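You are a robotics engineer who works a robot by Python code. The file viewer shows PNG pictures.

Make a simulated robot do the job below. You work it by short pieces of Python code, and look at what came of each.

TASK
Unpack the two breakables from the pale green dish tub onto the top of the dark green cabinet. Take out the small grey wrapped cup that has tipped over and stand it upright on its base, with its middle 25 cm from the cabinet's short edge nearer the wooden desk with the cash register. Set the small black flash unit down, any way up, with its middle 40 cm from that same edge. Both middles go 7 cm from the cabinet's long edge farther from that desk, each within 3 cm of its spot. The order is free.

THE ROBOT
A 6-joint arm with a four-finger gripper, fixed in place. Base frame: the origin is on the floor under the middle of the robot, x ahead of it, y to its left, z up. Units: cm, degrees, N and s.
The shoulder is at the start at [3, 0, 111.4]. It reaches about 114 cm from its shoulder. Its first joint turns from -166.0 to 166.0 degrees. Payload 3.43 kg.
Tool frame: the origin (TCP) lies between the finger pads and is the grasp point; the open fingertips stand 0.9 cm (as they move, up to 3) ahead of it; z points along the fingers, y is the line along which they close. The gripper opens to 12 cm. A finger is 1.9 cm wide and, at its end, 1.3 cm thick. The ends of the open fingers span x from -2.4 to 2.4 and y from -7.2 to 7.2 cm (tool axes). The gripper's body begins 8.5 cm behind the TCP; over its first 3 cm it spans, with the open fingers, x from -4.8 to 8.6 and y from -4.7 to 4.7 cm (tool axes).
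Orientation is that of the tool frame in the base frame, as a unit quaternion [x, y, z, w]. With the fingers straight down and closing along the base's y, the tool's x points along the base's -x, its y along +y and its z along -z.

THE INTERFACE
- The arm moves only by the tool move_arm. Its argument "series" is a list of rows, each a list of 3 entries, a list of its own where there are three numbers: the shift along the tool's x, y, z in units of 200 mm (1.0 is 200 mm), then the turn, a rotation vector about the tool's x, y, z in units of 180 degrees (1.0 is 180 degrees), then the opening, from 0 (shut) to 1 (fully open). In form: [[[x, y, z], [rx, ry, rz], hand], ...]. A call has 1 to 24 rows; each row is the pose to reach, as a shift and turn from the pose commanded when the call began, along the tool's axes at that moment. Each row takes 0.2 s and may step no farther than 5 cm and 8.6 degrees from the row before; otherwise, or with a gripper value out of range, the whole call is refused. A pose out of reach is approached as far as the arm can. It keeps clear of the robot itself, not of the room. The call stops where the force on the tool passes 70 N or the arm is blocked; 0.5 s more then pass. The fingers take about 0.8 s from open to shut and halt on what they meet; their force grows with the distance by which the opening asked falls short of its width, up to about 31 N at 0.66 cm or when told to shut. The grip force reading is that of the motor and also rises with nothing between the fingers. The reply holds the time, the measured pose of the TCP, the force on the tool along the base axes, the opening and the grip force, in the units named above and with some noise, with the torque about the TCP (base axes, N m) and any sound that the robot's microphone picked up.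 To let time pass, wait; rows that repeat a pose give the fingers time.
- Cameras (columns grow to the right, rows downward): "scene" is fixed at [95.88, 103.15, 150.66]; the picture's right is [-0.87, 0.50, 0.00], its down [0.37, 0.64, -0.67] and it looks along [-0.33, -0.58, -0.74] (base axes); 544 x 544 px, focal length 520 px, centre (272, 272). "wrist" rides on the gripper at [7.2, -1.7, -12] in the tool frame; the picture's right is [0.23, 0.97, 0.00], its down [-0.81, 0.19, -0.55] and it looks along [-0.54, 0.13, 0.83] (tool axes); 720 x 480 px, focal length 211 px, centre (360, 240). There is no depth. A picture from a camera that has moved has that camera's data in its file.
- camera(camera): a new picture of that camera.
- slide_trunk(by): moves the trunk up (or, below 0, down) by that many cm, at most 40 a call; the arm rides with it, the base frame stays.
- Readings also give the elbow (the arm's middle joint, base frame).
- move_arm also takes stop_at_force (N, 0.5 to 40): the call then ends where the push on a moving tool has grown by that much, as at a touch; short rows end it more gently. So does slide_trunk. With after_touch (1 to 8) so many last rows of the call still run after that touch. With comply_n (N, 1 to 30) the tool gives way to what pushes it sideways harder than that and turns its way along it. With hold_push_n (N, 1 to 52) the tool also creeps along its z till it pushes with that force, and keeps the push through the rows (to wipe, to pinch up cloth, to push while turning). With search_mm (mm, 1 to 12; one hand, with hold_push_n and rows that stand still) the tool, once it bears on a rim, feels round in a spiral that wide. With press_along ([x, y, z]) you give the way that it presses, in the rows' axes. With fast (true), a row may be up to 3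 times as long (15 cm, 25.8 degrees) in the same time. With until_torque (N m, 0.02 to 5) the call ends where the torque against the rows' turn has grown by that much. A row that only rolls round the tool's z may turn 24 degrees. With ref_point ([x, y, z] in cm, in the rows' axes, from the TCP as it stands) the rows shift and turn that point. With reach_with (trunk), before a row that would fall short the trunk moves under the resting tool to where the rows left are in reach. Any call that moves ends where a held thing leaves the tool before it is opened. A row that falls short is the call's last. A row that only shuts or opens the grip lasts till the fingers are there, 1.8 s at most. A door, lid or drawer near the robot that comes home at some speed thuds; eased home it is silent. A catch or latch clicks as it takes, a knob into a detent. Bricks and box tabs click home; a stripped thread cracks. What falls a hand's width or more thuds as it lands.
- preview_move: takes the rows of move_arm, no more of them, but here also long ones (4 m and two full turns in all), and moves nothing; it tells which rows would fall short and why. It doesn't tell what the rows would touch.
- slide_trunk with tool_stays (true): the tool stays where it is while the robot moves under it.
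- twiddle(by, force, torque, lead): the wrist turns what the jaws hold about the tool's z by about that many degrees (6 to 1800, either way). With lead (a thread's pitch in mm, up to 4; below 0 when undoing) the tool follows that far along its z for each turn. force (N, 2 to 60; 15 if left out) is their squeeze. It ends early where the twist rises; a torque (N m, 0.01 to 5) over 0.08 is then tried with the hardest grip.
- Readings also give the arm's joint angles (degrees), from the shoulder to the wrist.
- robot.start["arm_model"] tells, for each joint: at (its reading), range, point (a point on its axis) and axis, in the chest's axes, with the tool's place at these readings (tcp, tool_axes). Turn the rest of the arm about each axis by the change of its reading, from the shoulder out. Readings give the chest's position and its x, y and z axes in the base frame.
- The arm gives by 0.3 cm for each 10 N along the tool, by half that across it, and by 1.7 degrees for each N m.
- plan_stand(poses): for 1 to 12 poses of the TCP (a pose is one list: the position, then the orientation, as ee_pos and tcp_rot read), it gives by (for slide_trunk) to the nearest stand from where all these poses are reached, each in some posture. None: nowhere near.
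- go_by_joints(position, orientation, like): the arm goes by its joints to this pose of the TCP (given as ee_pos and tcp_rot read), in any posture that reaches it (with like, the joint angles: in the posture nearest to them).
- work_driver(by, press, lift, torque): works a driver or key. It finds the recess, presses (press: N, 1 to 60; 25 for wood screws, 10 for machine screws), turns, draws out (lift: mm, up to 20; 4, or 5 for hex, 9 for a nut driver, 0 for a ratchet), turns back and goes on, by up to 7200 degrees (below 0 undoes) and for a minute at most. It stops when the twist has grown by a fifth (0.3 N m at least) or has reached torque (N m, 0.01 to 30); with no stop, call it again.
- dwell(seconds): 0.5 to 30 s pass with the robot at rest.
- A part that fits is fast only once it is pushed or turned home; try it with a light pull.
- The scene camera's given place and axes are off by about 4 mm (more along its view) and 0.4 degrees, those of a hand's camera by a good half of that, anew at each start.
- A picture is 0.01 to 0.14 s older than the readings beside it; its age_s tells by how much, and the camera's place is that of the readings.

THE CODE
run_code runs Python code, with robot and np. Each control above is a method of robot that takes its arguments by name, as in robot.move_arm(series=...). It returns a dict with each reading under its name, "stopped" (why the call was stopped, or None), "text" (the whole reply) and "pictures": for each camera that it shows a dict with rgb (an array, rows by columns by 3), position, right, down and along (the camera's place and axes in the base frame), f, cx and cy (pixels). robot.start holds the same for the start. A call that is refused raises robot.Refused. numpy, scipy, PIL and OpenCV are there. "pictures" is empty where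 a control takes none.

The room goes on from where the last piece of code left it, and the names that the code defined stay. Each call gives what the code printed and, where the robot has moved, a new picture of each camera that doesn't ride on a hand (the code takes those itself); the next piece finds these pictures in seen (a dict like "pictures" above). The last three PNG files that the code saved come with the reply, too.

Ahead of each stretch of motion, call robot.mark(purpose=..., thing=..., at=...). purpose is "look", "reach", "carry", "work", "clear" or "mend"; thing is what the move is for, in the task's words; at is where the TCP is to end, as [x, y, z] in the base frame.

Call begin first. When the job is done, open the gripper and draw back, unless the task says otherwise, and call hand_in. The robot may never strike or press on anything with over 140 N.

Request:
begin()

```text
The code runs in /workdir/runs/start0.
t: 0.0
ee_pos: [51.13, 4.44, 96.55]
tcp_rot: [0.0, 1.0, -0.001, 0.0]
ft_force: [-0.5, 0.2, -0.5]
ft_torque: [0.03, -0.02, -0.01]
opening: 11.95
grip_force: 0.0
joint angles: [-5.1, 19.2, 0.0, 140.5, 0.0, 89.9, 5.1]
elbow: [16.74, 1.09, 150.9]
trunk travel left (down, up): [-10.1, 43.9]
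chest position: [0.38, 0.08, 111.3]
chest axes: [[1.0, 0.0, -0.0025], [0.0, 1.0, -0.0008], [0.0025, 0.0008, 1.0]]
at 0 s; pictures: scene
```

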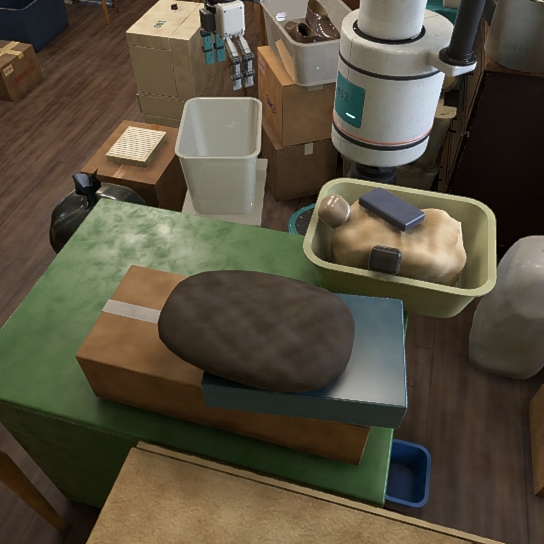

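```python
from PIL import Image
import pprint
print({k:v for k,v in robot.start.items() if k!='pictures'})
s=robot.camera(camera='scene'); w=robot.camera(camera='wrist')
S0=s['pictures']['scene']; W0=w['pictures']['wrist']
for p in (S0,W0): print({k:v for k,v in p.items() if k!='rgb'})
Image.fromarray(S0['rgb']).resize((1360,1360),Image.LANCZOS).save('s.png')
Image.fromarray(W0['rgb']).resize((1440,960),Image.LANCZOS).save('w.png')
```

```text
{'stopped': None, 'text': 't: 0.0\nee_pos: [51.13, 4.44, 96.55]\ntcp_rot: [0.0, 1.0, -0.001, 0.0]\nft_force: [-0.5, 0.2, -0.5]\nft_torque: [0.03, -0.02, -0.01]\nopening: 11.95\ngrip_force: 0.0\njoint angles: [-5.1, 19.2, 0.0, 140.5, 0.0, 89.9, 5.1]\nelbow: [16.74, 1.09, 150.9]\ntrunk travel left (down, up): [-10.1, 43.9]\nchest position: [0.38, 0.08, 111.3]\nchest axes: [[1.0, 0.0, -0.0025], [0.0, 1.0, -0.0008], [0.0025, 0.0008, 1.0]]', 't': 0.0, 'ee_pos': [51.13, 4.44, 96.55], 'tcp_rot': [0.0, 1.0, -0.001, 0.0], 'ft_force': [-0.5, 0.2, -0.5], 'ft_torque': [0.03, -0.02, -0.01], 'opening': 11.95, 'grip_force': 0.0, 'joint angles': [-5.1, 19.2, 0.0, 140.5, 0.0, 89.9, 5.1], 'elbow': [16.74, 1.09, 150.9], 'trunk travel left (down, up)': [-10.1, 43.9], 'chest position': [0.38, 0.08, 111.3], 'chest axes': [[1.0, 0.0, -0.0025], [0.0, 1.0, -0.0008], [0.0025, 0.0008, 1.0]], 'arm_model': {'at': [-5.11, 19.25, 0.0, 140.48, -0.01, 89.9, 5.11], 'range': [[-164.0, 164.0], [-52.0, 84.0], [0.0, 0.0], [28.0, 167.0], [-164.0, 164.0], [-115.0, 115.0], [-172.0, 172.0]], 'point': [[2.77, -0.07, -17.42], [2.72, -0.09, 0.08], [6.79, 0.27, 11.87], [16.29, 1.1, 39.39], [40.7, 3.3, 9.83], [50.66, 4.19, 9.86], [50.69, 4.19, 3.36]], 'axis': [[0.0025, 0.0008, -1.0], [0.0, 0.0, 0.0], [0.0, 0.0, 0.0], [0.0, 0.0, 0.0], [0.996, 0.089, 0.0025], [-0.089, 0.996, 0.0003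], [0.0043, 0.0007, -1.0]], 'slides': [False, False, False, False, False, False, False], 'tcp': [50.76, 4.21, -14.44], 'tool_axes': [[-1.0, 0.0, -0.0043], [0.0, 1.0, 0.0007], [0.0043, 0.0007, -1.0]]}}
{'position': array([ 95.88, 103.15, 150.66]), 'right': array([-0.8659,  0.5002,  0.    ]), 'down': array([ 0.3719,  0.6438, -0.6687]), 'along': array([-0.3345, -0.5791, -0.7435]), 'f': 519.7, 'cx': 272.0, 'cy': 272.0, 'age_s': 0.044}
{'position': array([ 44.13,   2.65, 108.45]), 'right': array([-0.2288,  0.9734, -0.0012]), 'down': array([0.8122, 0.1916, 0.551 ]), 'along': array([ 0.5366,  0.1251, -0.8345]), 'f': 210.9, 'cx': 360.0, 'cy': 240.0, 'age_s': 0.038}
at 0 s; pictures: s.png, w.png
```

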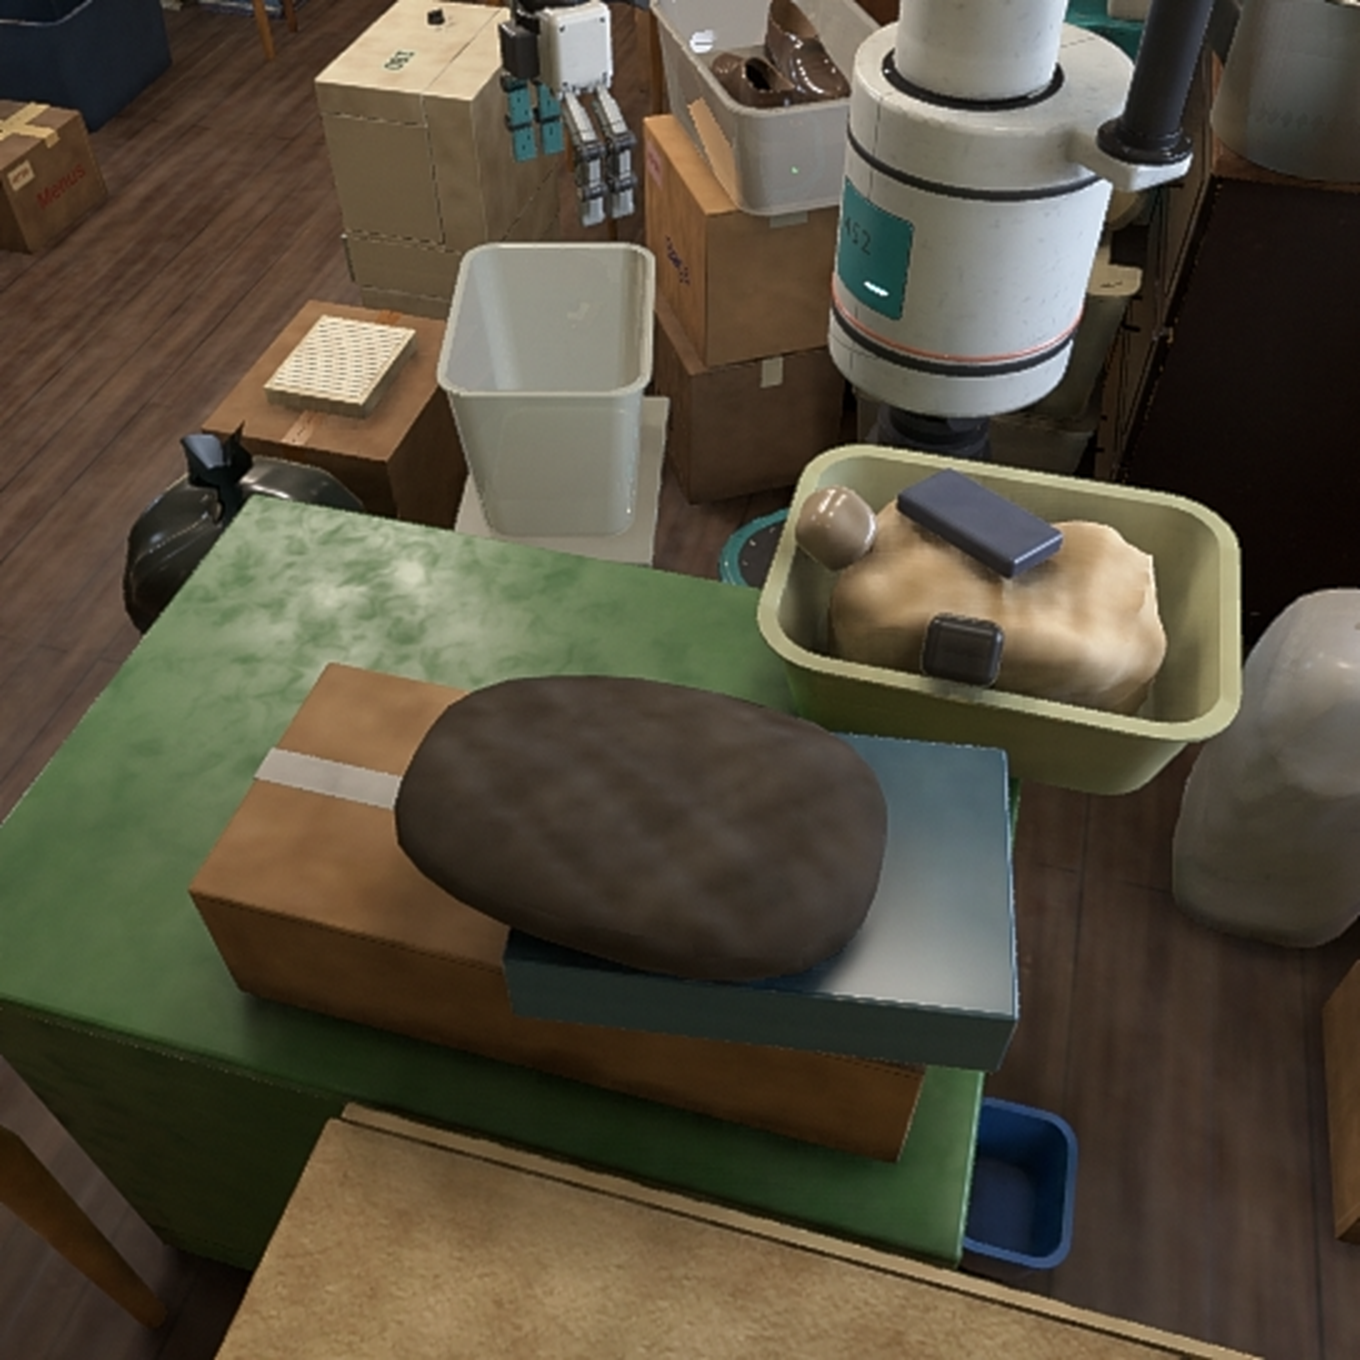

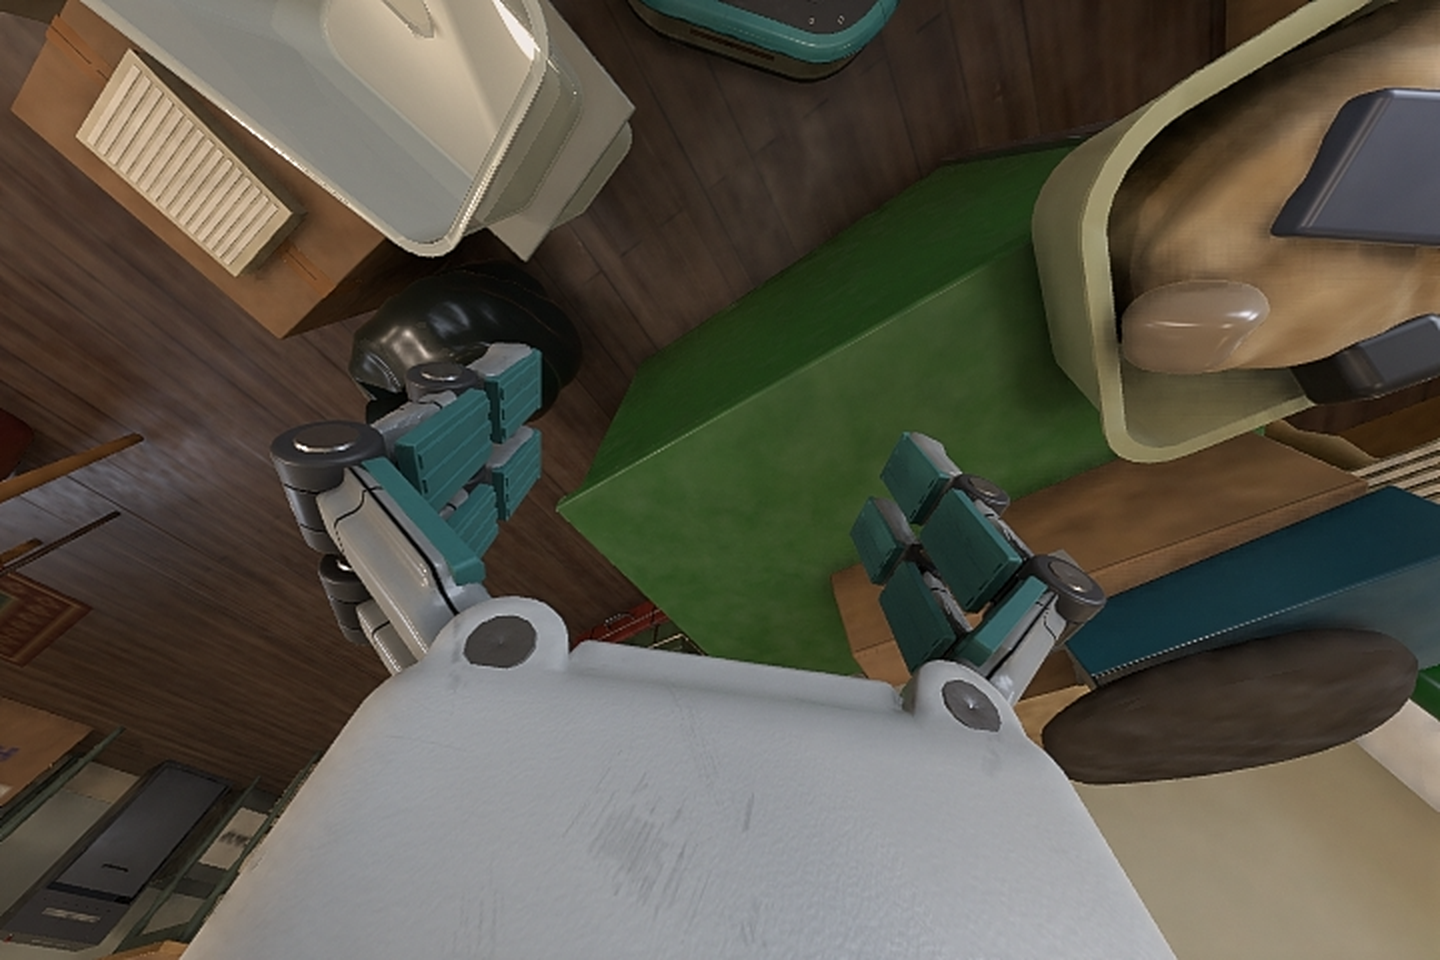

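```python
from scipy.spatial.transform import Rotation as Rot
np.set_printoptions(precision=2,suppress=True)
def ray(P,u,v):
    d=P['along']+P['right']*(u-P['cx'])/P['f']+P['down']*(v-P['cy'])/P['f']
    return np.array(P['position'],float),d/np.linalg.norm(d)
def atz(P,u,v,z):
    o,d=ray(P,u,v); return o+d*(z-o[2])/d[2]
def tri(*obs):
    A=np.zeros((3,3));b=np.zeros(3);R=[]
    for P,u,v in obs:
        o,d=ray(P,u,v);M=np.eye(3)-np.outer(d,d);A+=M;b+=M@o;R.append((o,M))
    x=np.linalg.solve(A,b)
    return x,np.array([np.linalg.norm(M@(x-o)) for o,M in R])
def proj(P,X):
    d=np.asarray(X,float)-P['position']
    z=d@P['along']
    return np.stack([P['cx']+P['f']*(d@P['right'])/z,P['cy']+P['f']*(d@P['down'])/z],-1)
def crop(P,box,sc,name):
    im=Image.fromarray(P['rgb']).crop(box); im=im.resize((im.width*sc,im.height*sc),Image.BICUBIC); im.save(name); return im
c,e=tri((S0,252/2.5,495/2.5),(W0,559/2,509/2));print('corner',c,e)
print('cup',tri((S0,835/2.5,527/2.5),(W0,1193/2,327/2)))
print('flash',tri((S0,963/2.5,650/2.5),(W0,1385/2,360/2)))
print('box corner',tri((S0,329/2.5,662/2.5),(W0,851/2,651/2)))
z=c[2]
for p in [(252,495),(0,826),(0,997),(757,588),(960,1264),(985,1075),(1020,790),(345,1103),(1260,1358),(220,1358)]:
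    print(p,atz(S0,p[0]/2.5,p[1]/2.5,z))
for p in [(559,509),(1030,237),(705,655)]:
    print(p,atz(W0,p[0]/2,p[1]/2,z))
crop(S0,(290,165,510,325),6,'s.png');crop(W0,(500,20,720,240),5,'w.png')
```

```text
corner [ 82.29 -10.27  63.16] [0.47 0.47]
cup (array([43.28, 37.47, 77.31]), array([0.47, 0.47]))
flash (array([42.2 , 53.97, 76.82]), array([0.2, 0.2]))
box corner (array([85.45, 29.37, 76.21]), array([0.46, 0.46]))
(252, 495) [82.08 -9.63 63.16]
(0, 826) [113.03  21.    63.16]
(0, 997) [116.09  37.15  63.16]
(757, 588) [44.07 28.35 63.16]
(960, 1264) [66.22 87.9  63.16]
(985, 1075) [56.63 78.57 63.16]
(1020, 790) [37.96 60.09 63.16]
(345, 1103) [96.78 57.77 63.16]
(1260, 1358) [ 53.67 101.56  63.16]
(220, 1358) [109.19  69.49  63.16]
(559, 509) [ 82.8  -10.62  63.16]
(1030, 237) [40.22 31.34 63.16]
(705, 655) [110.05  15.36  63.16]
at 0 s; pictures: s.png, w.png
```

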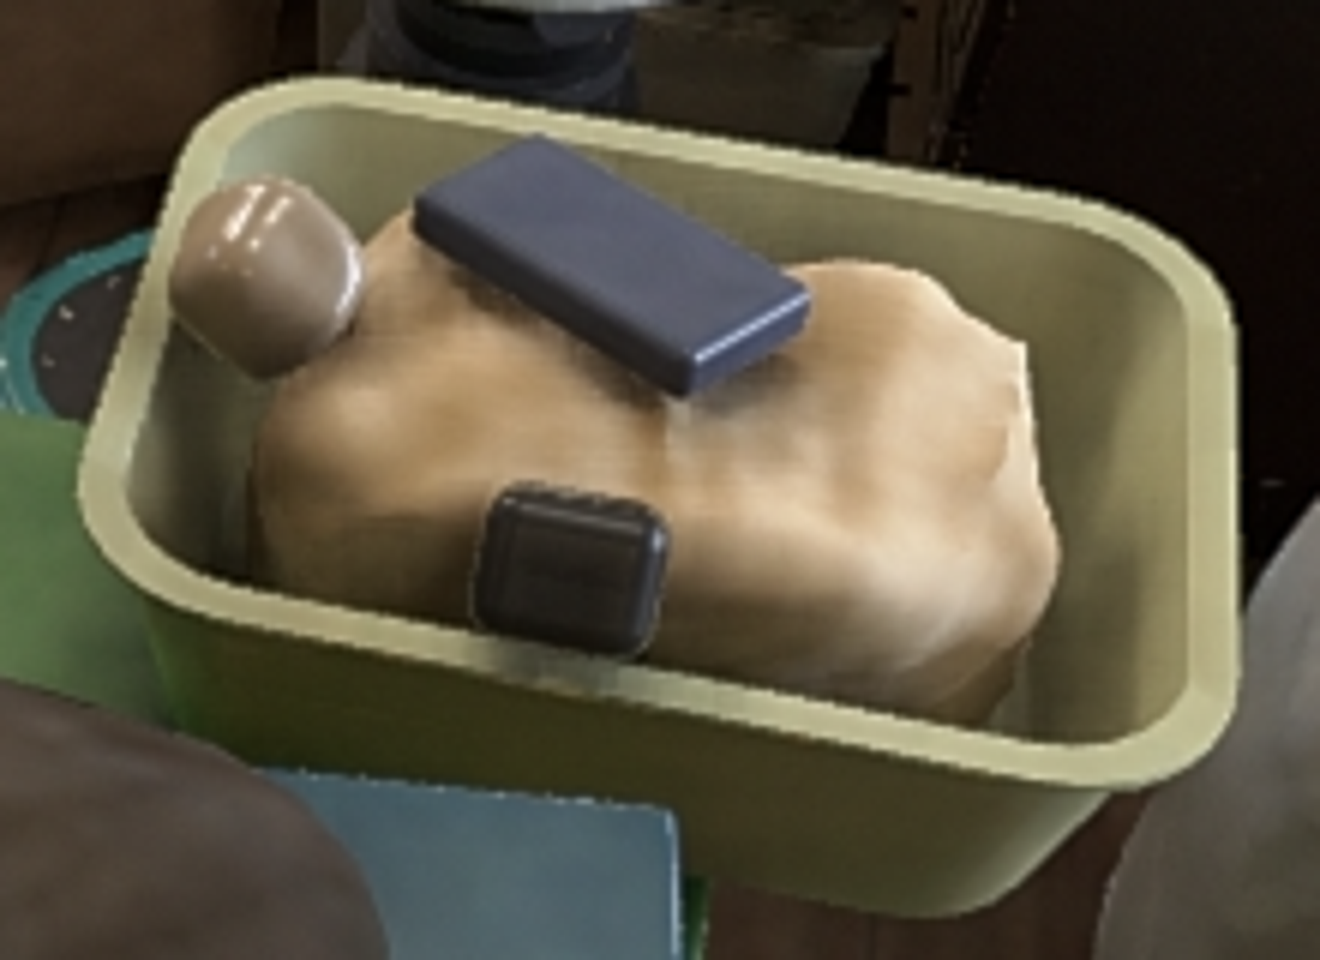

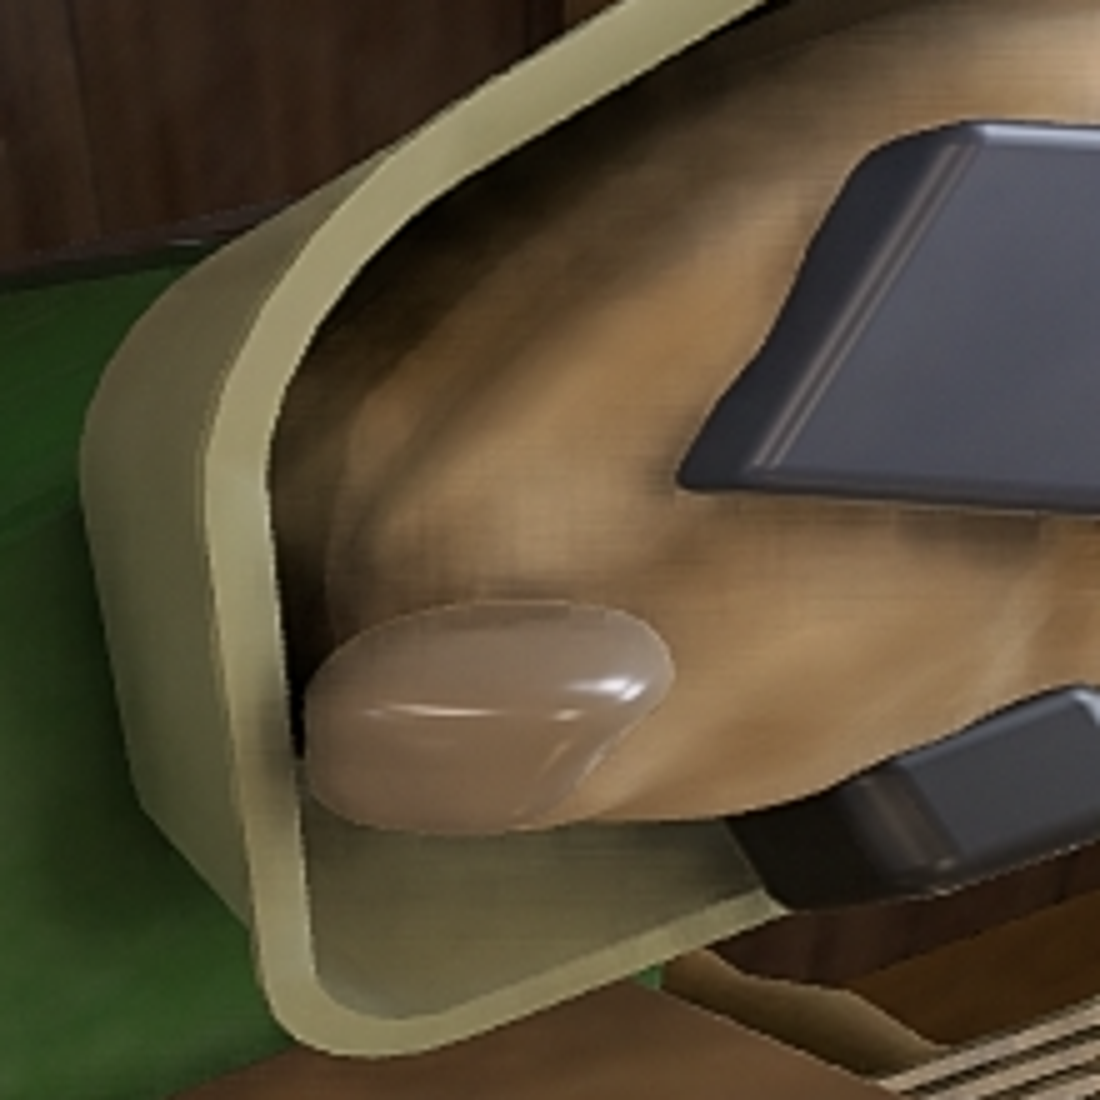

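```python
A=np.array([82.3,-10.1,0]);U=np.array([-.7071,.7071,0]);V=np.array([.7071,.7071,0]);Z=np.array([0,0,1.])
def uv(p): p=np.array(p)-A; return np.array([p@U,p@V,p[2]])
def sc(x,y): return (S0,290+x/6,165+y/6)
def wc(x,y): return (W0,500+x/5,20+y/5)
x,e=tri(sc(415,200),wc(760,470));print('blue thing corner',x,uv(x),e)
x,e=tri(sc(537,135),wc(975,125));print('blue thing corner2',x,uv(x),e)
for z in (74,76,78):
    print('z',z)
    for p in [sc(115,380),sc(170,190),sc(300,645),sc(900,775),sc(500,95),sc(1000,180),sc(1238,500)]:
        print('  s',uv(atz(*p,z)))
    for p in [wc(210,550),wc(250,900),wc(480,1040),wc(750,930),wc(610,5)]:
        print('  w',uv(atz(*p,z)))
for z in (82,85):
  for p in [(1005,750),(1017,1017),(505,960),(850,735)]:
    print(z,p,uv(atz(S0,p[0]/2.5,p[1]/2.5,z)))
  for p in [(1092,682),(1440,550)]:
    print(z,'w',p,uv(atz(W0,p[0]/2,p[1]/2,z)))
print('leg',atz(S0,155/2.5,1325/2.5,0))
for p in [sc(487,495),sc(665,520),sc(650,655),sc(472,625)]: print('flash',uv(atz(*p,78)))
for p in [(120,850),(1050,710),(1380,460),(620,625),(140,440)]: print(p,ray(W0,p[0]/2,p[1]/2)[1])
```

```text
blue thing corner [36.99 37.9  78.42] [65.99  1.9  78.42] [0.32 0.32]
blue thing corner2 [30.64 36.81 77.96] [69.7  -3.36 77.96] [0.39 0.39]
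z 74
  s [57.09  8.84 74.  ]
  s [56.88 -1.99 74.  ]
  s [65.7  19.72 74.  ]
  s [85.12 20.28 74.  ]
  s [ 68.23 -11.    74.  ]
  s [ 87.34 -10.76  74.  ]
  s [95.77  4.71 74.  ]
  w [56.61 -1.04 74.  ]
  w [56.46 11.62 74.  ]
  w [63.23 22.41 74.  ]
  w [71.34 22.15 74.  ]
  w [65.87 -8.56 74.  ]
z 76
  s [57.44 10.94 76.  ]
  s [57.23  0.4  76.  ]
  s [65.82 21.54 76.  ]
  s [84.74 22.09 76.  ]
  s [68.29 -8.37 76.  ]
  s [86.9  -8.14 76.  ]
  s [95.11  6.93 76.  ]
  w [55.41 -2.02 76.  ]
  w [55.27  9.9  76.  ]
  w [61.65 20.07 76.  ]
  w [69.29 19.82 76.  ]
  w [64.14 -9.1  76.  ]
z 78
  s [57.79 13.05 78.  ]
  s [57.59  2.79 78.  ]
  s [65.95 23.37 78.  ]
  s [84.36 23.9  78.  ]
  s [68.35 -5.75 78.  ]
  s [86.46 -5.52 78.  ]
  s [94.45  9.15 78.  ]
  w [54.21 -3.   78.  ]
  w [54.08  8.18 78.  ]
  w [60.07 17.72 78.  ]
  w [67.24 17.49 78.  ]
  w [62.4  -9.65 78.  ]
82 (1005, 750) [77.44 30.49 82.  ]
82 (1017, 1017) [80.02 50.24 82.  ]
82 (505, 960) [50.24 54.38 82.  ]
82 (850, 735) [67.06 31.91 82.  ]
82 w (1092, 682) [47.51 40.88 82.  ]
82 w (1440, 550) [74.6  34.72 82.  ]
85 (1005, 750) [77.13 33.08 85.  ]
85 (1017, 1017) [79.6  51.96 85.  ]
85 (505, 960) [51.12 55.92 85.  ]
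85 (850, 735) [67.21 34.43 85.  ]
85 w (1092, 682) [46.2  34.21 85.  ]
85 w (1440, 550) [70.22 28.74 85.  ]
leg [123.9   38.48   0.  ]
flash [70.71 15.26 78.  ]
flash [76.45 14.91 78.  ]
flash [76.58 20.96 78.  ]
flash [71.03 21.13 78.  ]
(120, 850) [ 0.81 -0.56 -0.18]
(1050, 710) [ 0.58  0.72 -0.39]
(1380, 460) [ 0.08  0.88 -0.46]
(620, 625) [ 0.8  -0.04 -0.6 ]
(140, 440) [ 0.45 -0.72 -0.52]
at 0 s; pictures: none, as the robot has not moved
```

```python
from scipy.spatial.transform import Slerp
from scipy.interpolate import PchipInterpolator, CubicSpline
R0=Rot.from_quat([0,1,0,0])
def down(yaw): return Rot.from_euler('z',yaw,degrees=True)*R0
def xyz(u,v,z): return A+U*u+V*v+Z*z
st={'r':robot.start,'g':1.0}
def cur(): return np.array(st['r']['ee_pos']),Rot.from_quat(st['r']['tcp_rot'])
def path(wps,step=3.5,astep=7.0,start=None):
    p0,r0=start or cur()
    P=[p0]+[np.array(w[0],float) for w in wps];Rs=[r0]+[w[1] for w in wps];G=[st['g']]+[w[2] for w in wps]
    d=[max(np.linalg.norm(P[i+1]-P[i])/step,np.degrees((Rs[i].inv()*Rs[i+1]).magnitude())/astep,0.3) for i in range(len(wps))]
    T=np.r_[0,np.cumsum(d)]
    fp=PchipInterpolator(T,np.array(P));fr=Slerp(T,Rot.concatenate(Rs))
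    n=max(2,int(np.ceil(T[-1]*1.15)))
    while True:
        s=np.linspace(0,1,n+1);s=0.55*s+0.45*(3*s*s-2*s**3);t=np.clip(s*T[-1],0,T[-1])
        pp=fp(t);rr=fr(t)
        if np.linalg.norm(np.diff(pp,axis=0),axis=1).max()<4.8 and np.degrees((rr[:-1].inv()*rr[1:]).magnitude()).max()<8.3: break
        n+=1
    return [(pp[i],rr[i],float(np.interp(t[i],T,G))) for i in range(1,n+1)]
def rows(pts):
    p0,r0=cur()
    return [[(r0.inv().apply(p-p0)/20).tolist(),((r0.inv()*r).as_rotvec()/np.pi).tolist(),g] for p,r,g in pts]
def go(wps,step=3.5,astep=7.0,**kw):
    pts=path(wps,step,astep)
    while pts:
        ch,pts=pts[:24],pts[24:]
        r=robot.move_arm(series=rows(ch),**kw);st['r']=r;st['g']=ch[-1][2]
        if r['stopped']: break
    print(r['text']);return r
def wrist(name='w.png'):
    P=robot.camera(camera='wrist')['pictures']['wrist']
    Image.fromarray(P['rgb']).resize((1440,960),Image.LANCZOS).save(name);return P
p=xyz(54,9,92)
print(robot.preview_move(series=rows(path([(p,down(40),1.0)])))['text'])
robot.mark(purpose='reach',thing='breakables in the pale green dish tub',at=p.tolist())
r=go([(p,down(40),1.0)])
W1=wrist()
```

```text
every row is in reach
t: 3.1
ee_pos: [50.58, 34.36, 92.07]
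tcp_rot: [-0.34, 0.94, 0.0, 0.001]
ft_force: [0.3, 0.5, 0.4]
ft_torque: [-0.02, -0.03, -0.01]
opening: 11.95
grip_force: 0.0
joint angles: [-35.8, 34.2, 0.0, 139.6, -0.1, 89.7, -4.0]
elbow: [22.19, 13.48, 145.85]
joints allow a turn about the tool's z of: [170.0, -160.0]
trunk travel left (down, up): [-10.1, 43.9]
chest position: [0.25, 0.33, 111.42]
chest axes: [[1.0, 0.0001, -0.0026], [-0.0001, 1.0, -0.0022], [0.0026, 0.0022, 1.0]]
at 3 s; pictures: scene, w.png
```

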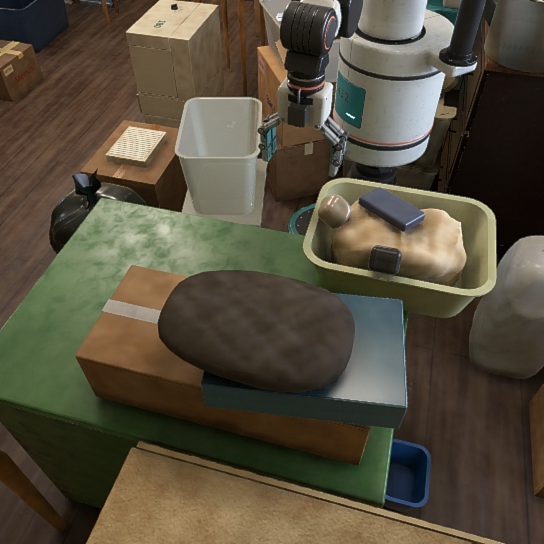

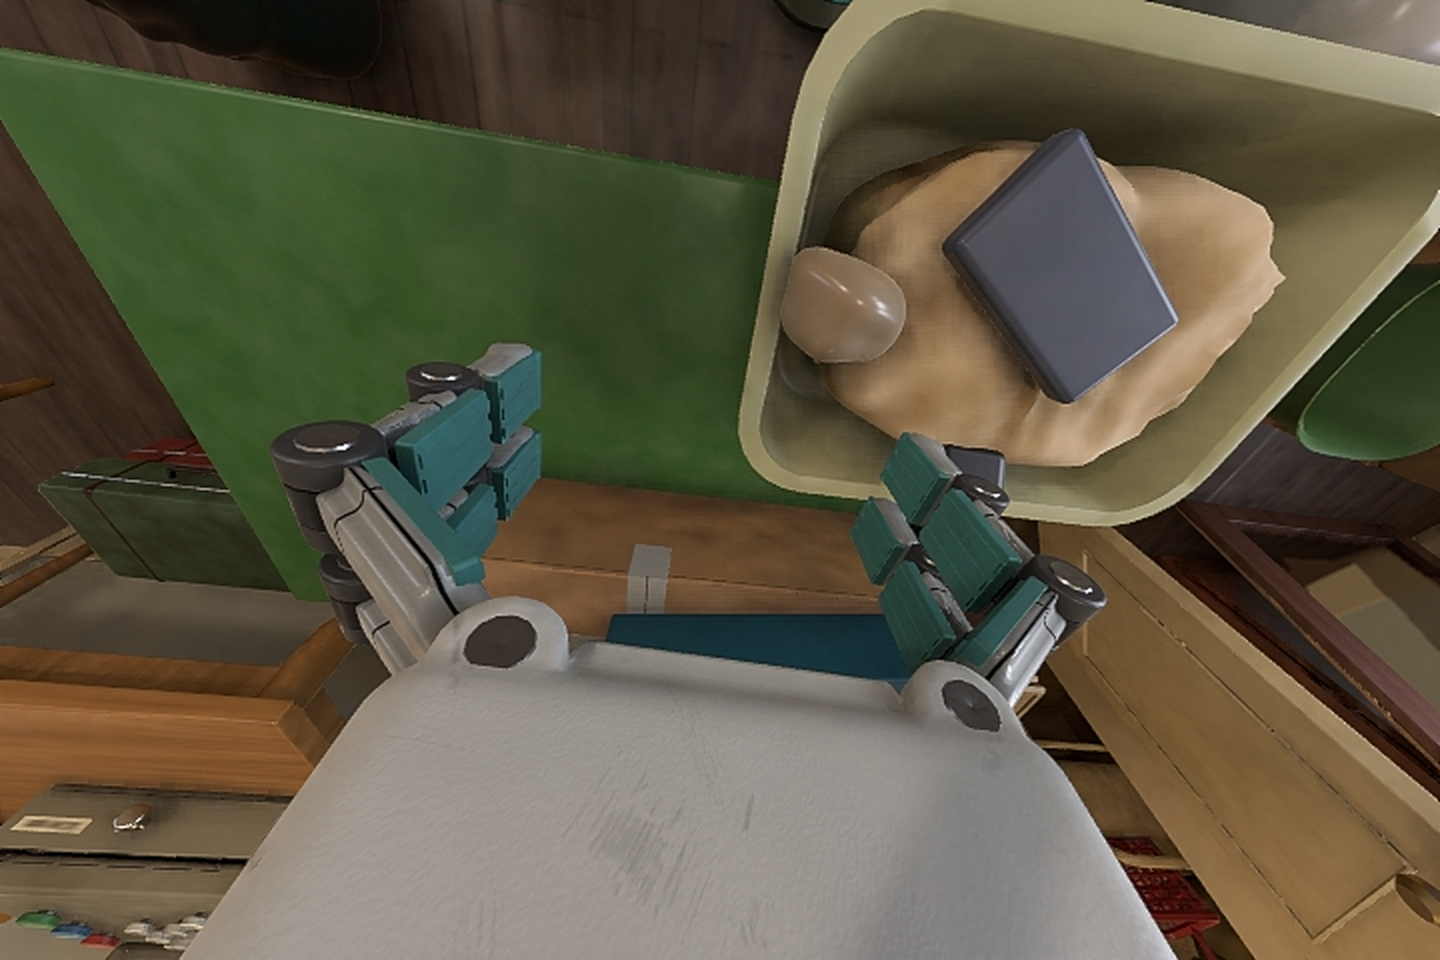

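```python
print('register dir',ray(W1,65,410)[1], 'desk corner', uv(atz(W1,145,355,72)))
for z in (62,63,64):
  print(z,[uv(atz(W1,p[0]/2,p[1]/2,z)) for p in [(0,50),(400,118),(778,184),(0,122),(200,452),(295,597)]])
  print(z,[uv(atz(S0,p[0]/2.5,p[1]/2.5,z)) for p in [(252,495),(757,588),(0,826)]])
crop(W1,(370,100,480,210),8,'a.png')
crop(W0,(545,115,655,225),8,'b.png')
ims=[robot.camera(camera='scene')['pictures']['scene']['rgb'].astype(float) for _ in range(6)]
S1=dict(S0);S1['rgb']=np.mean(ims,0).round().astype(np.uint8)
crop(S1,(306,183,361,238),16,'c.png')
```

```text
register dir [ 0.98  0.07 -0.2 ] desk corner [ 0.21 70.46 72.  ]
62 [array([ 0.61,  0.09, 62.  ]), array([27.81, -0.01, 62.  ]), array([57.06, -0.01, 62.  ]), array([-2.54,  4.5 , 62.  ]), array([-3.  , 33.84, 62.  ]), array([-2.36, 58.46, 62.  ])]
62 [array([-0.44, -1.  , 62.  ]), array([54.01, -1.02, 62.  ]), array([-0.67, 43.12, 62.  ])]
63 [array([ 1.86,  0.12, 63.  ]), array([28.4 ,  0.03, 63.  ]), array([56.96,  0.03, 63.  ]), array([-1.22,  4.43, 63.  ]), array([-1.67, 33.07, 63.  ]), array([-1.04, 57.1 , 63.  ])]
63 [array([ 0.36,  0.02, 63.  ]), array([54.19,  0.  , 63.  ]), array([ 0.13, 43.64, 63.  ])]
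64 [array([ 3.1 ,  0.16, 64.  ]), array([29.  ,  0.07, 64.  ]), array([56.85,  0.07, 64.  ]), array([ 0.11,  4.36, 64.  ]), array([-0.34, 32.3 , 64.  ]), array([ 0.28, 55.74, 64.  ])]
64 [array([ 1.16,  1.04, 64.  ]), array([54.38,  1.02, 64.  ]), array([ 0.94, 44.17, 64.  ])]
at 3 s; pictures: a.png, b.png, c.png
```

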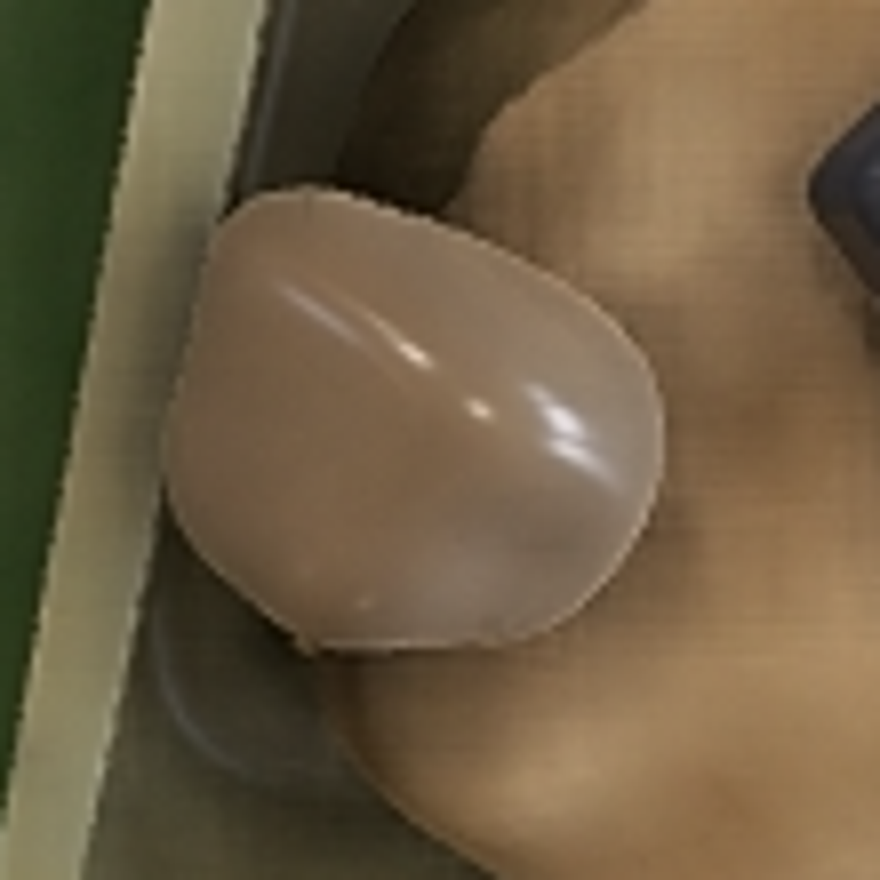

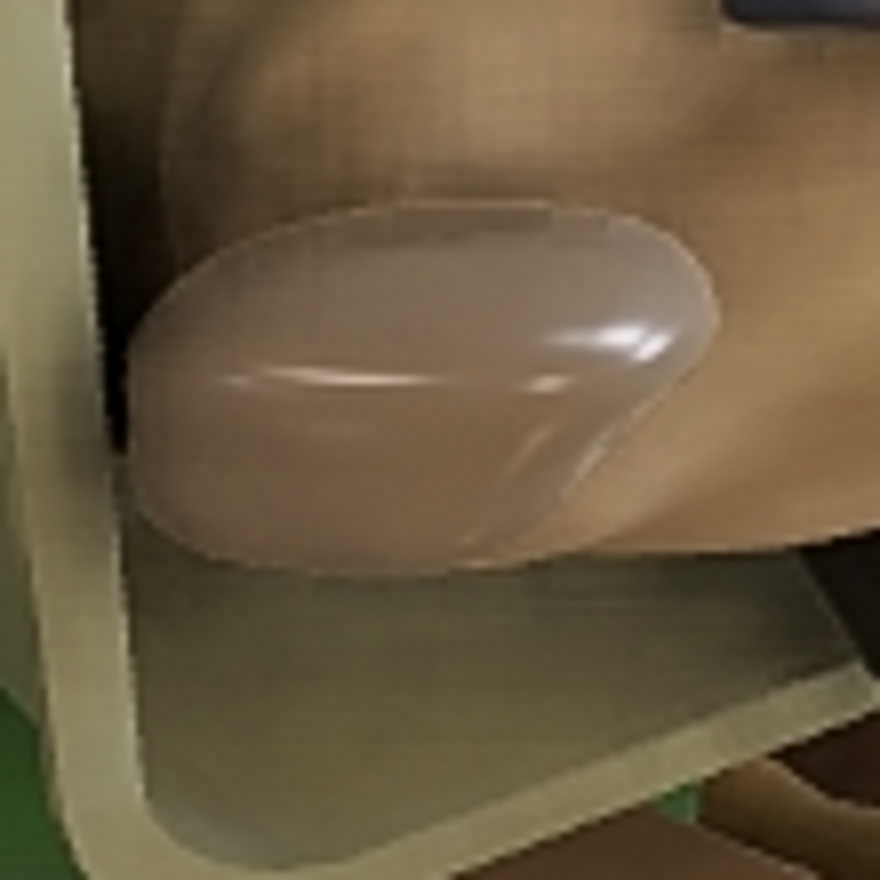

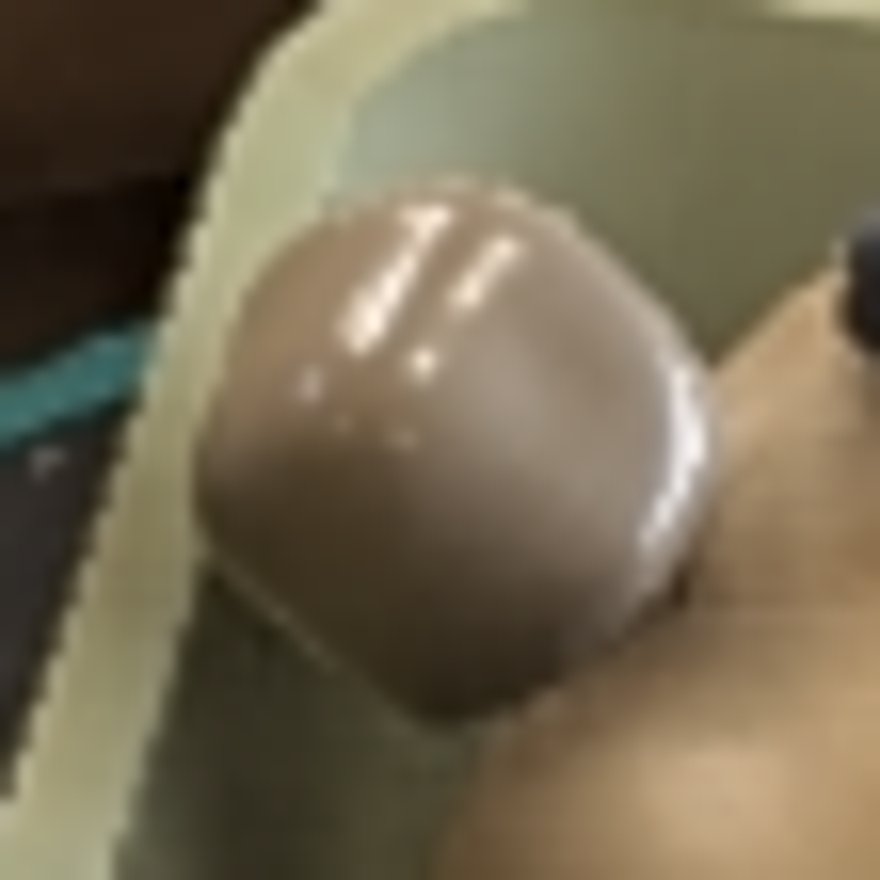

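```python
for a,b in [((497,500),(895,760)),((485,620),(955,870)),((655,520),(1085,692))]:
    x,e=tri(sc(*a),wc(*b));print(uv(x),e)
x,e=tri(sc(660,515),(W1,1003/2,453/2));print(uv(x),e)
p=xyz(65,14,88.5)
robot.mark(purpose='reach',thing='small black flash unit',at=p.tolist())
r=go([(p,down(43),0.9)])
W2=wrist()
crop(W2,(260,60,400,200),7,'a.png')
```

```text
[71.17 14.21 76.93] [0.12 0.12]
[72.12 19.25 77.14] [0.89 0.89]
[75.9  14.44 77.11] [0.39 0.39]
[75.94 14.   76.86] [0.52 0.52]
t: 4.5
ee_pos: [46.31, 45.71, 88.58]
tcp_rot: [-0.366, 0.931, 0.0, -0.003]
ft_force: [0.2, -1.0, 0.5]
ft_torque: [-0.06, 0.02, 0.02]
opening: 10.95
grip_force: 0.0
joint angles: [-46.5, 42.0, 0.0, 139.5, 0.1, 90.0, 3.4]
elbow: [22.17, 20.35, 142.33]
joints allow a turn about the tool's z of: [170.0, -170.0]
trunk travel left (down, up): [-10.1, 43.9]
chest position: [0.26, 0.3, 111.28]
chest axes: [[1.0, -0.0002, -0.0025], [0.0001, 1.0, -0.0033], [0.0025, 0.0033, 1.0]]
at 4 s; pictures: scene, w.png, a.png
```

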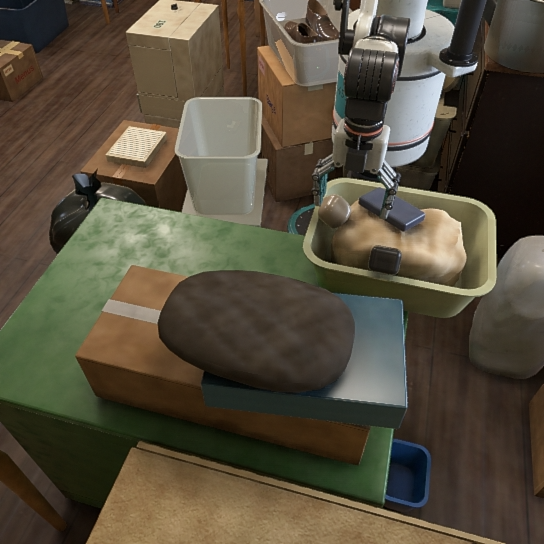

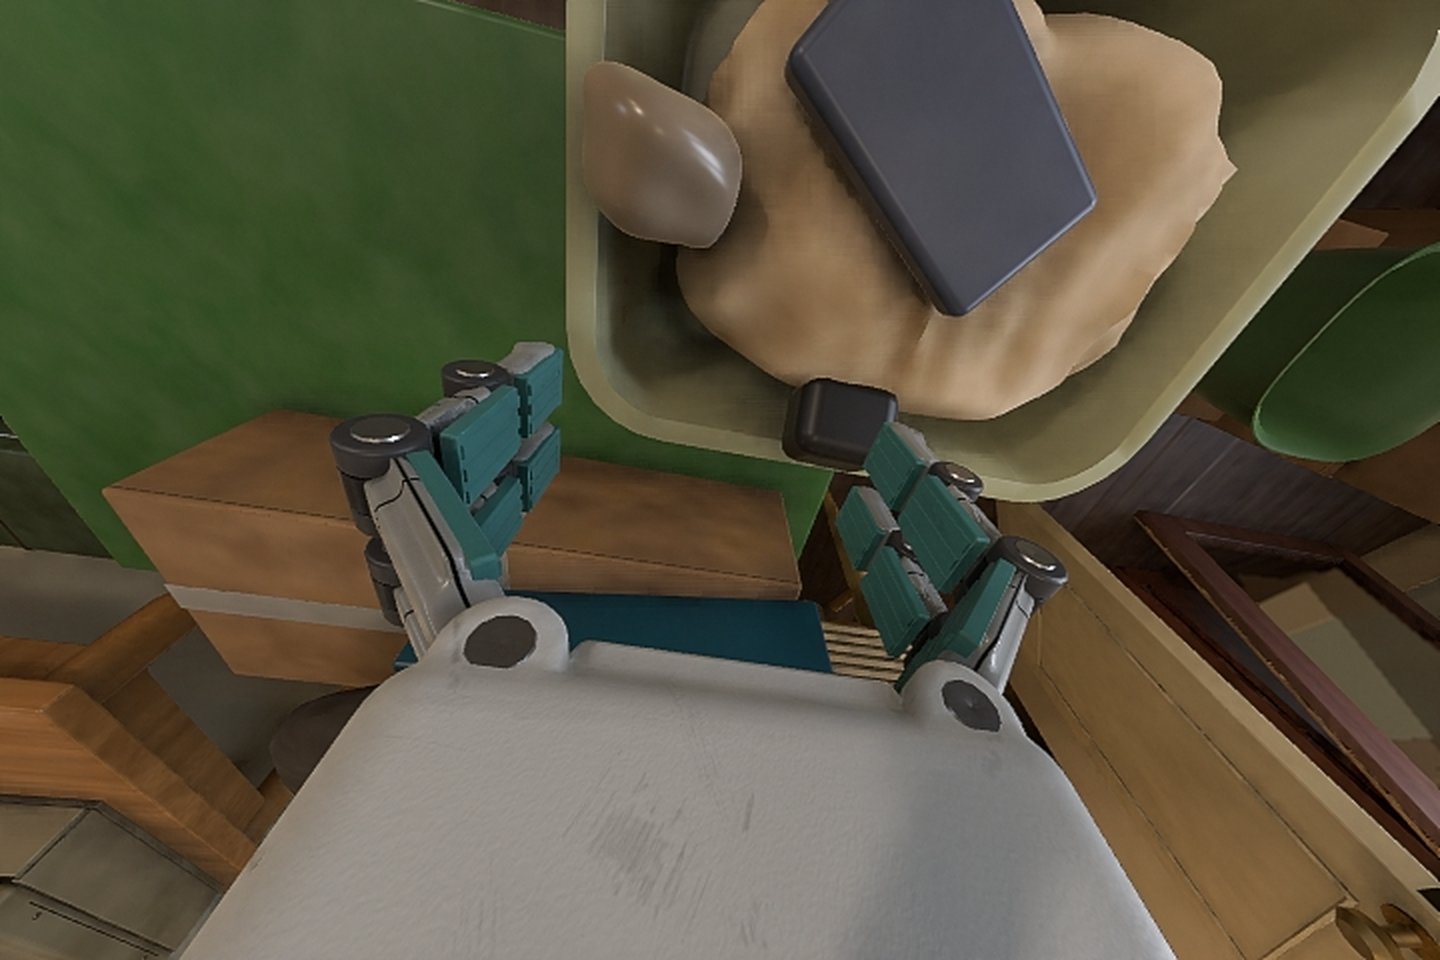

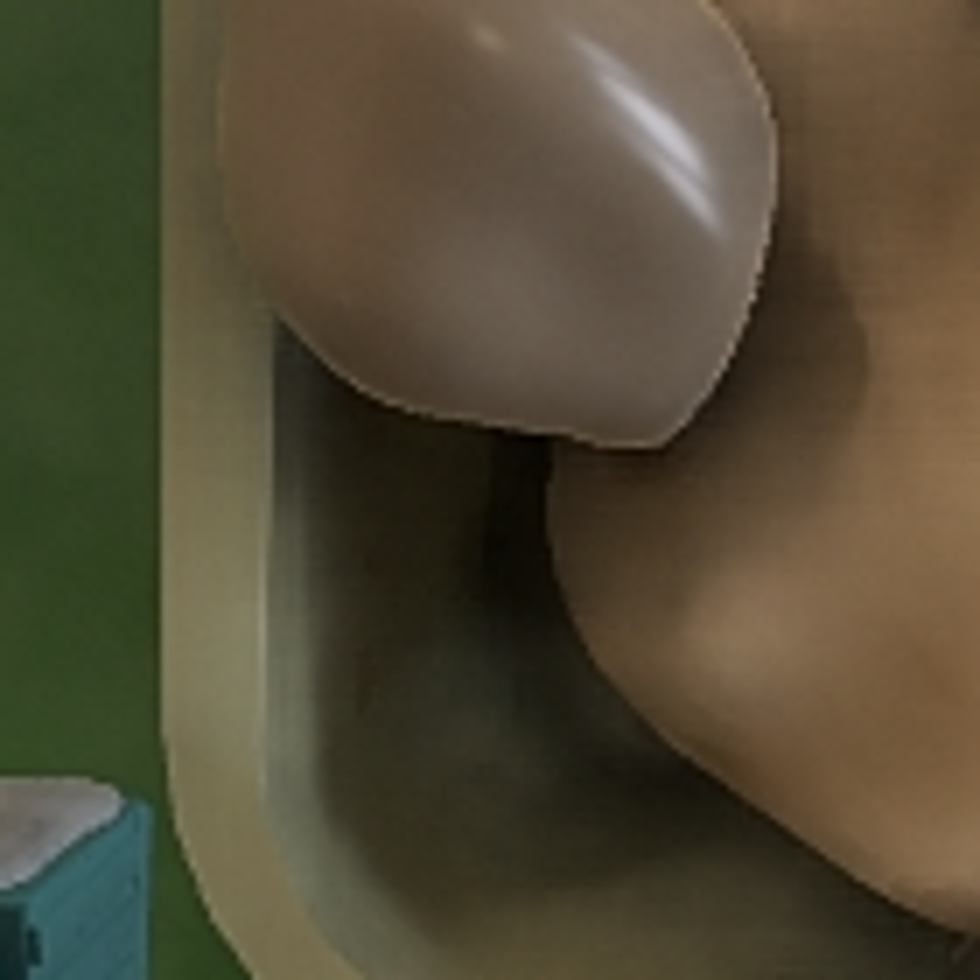

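```python
import cv2
def virt(P,X,half=6.0,n=600,up=None):
    o=np.array(P['position'],float);a=np.asarray(X)-o;D=np.linalg.norm(a);a/=D
    dn=np.array(P['down'] if up is None else -np.asarray(up),float);dn=dn-a*(dn@a);dn/=np.linalg.norm(dn);rt=np.cross(dn,a)
    f=n/2*D/half
    uu,vv=np.meshgrid(np.arange(n)+.5,np.arange(n)+.5)
    pts=o+a+rt*((uu-n/2)/f)[...,None]+dn*((vv-n/2)/f)[...,None]
    m=(proj(P,pts)-0.5).astype(np.float32)
    rgb=cv2.remap(P['rgb'],m[...,0],m[...,1],cv2.INTER_CUBIC)
    return dict(rgb=rgb,position=o,right=rt,down=dn,along=a,f=f,cx=n/2,cy=n/2)
cupc,e=tri((S0,835/2.5,527/2.5),(W1,843/2,305/2),(W2,664/2,160/2),(W0,1190/2,327/2));print(cupc,uv(cupc),e)
CV=[virt(P,cupc,5,500,up=V if P is not S1 else None) for P in (W0,W1,W2,S1)]
def grid(L,name,k=2):
    L=[x['rgb'] if isinstance(x,dict) else x for x in L]
    while len(L)%k: L.append(np.zeros_like(L[0]))
    Image.fromarray(np.vstack([np.hstack(L[i:i+k]) for i in range(0,len(L),k)])).save(name)
grid(CV,'a.png')
fc=xyz(73.6,17,76)
FV=[virt(P,fc,6,500,up=V if P is not S1 else None) for P in (W0,W1,W2,S1)]
grid([(255*(x['rgb']/255.)**0.7).astype(np.uint8) for x in FV],'b.png')
```

```text
[43.39 37.09 77.21] [60.88  5.85 77.21] [0.76 0.33 0.15 0.35]
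at 4 s; pictures: a.png, b.png
```

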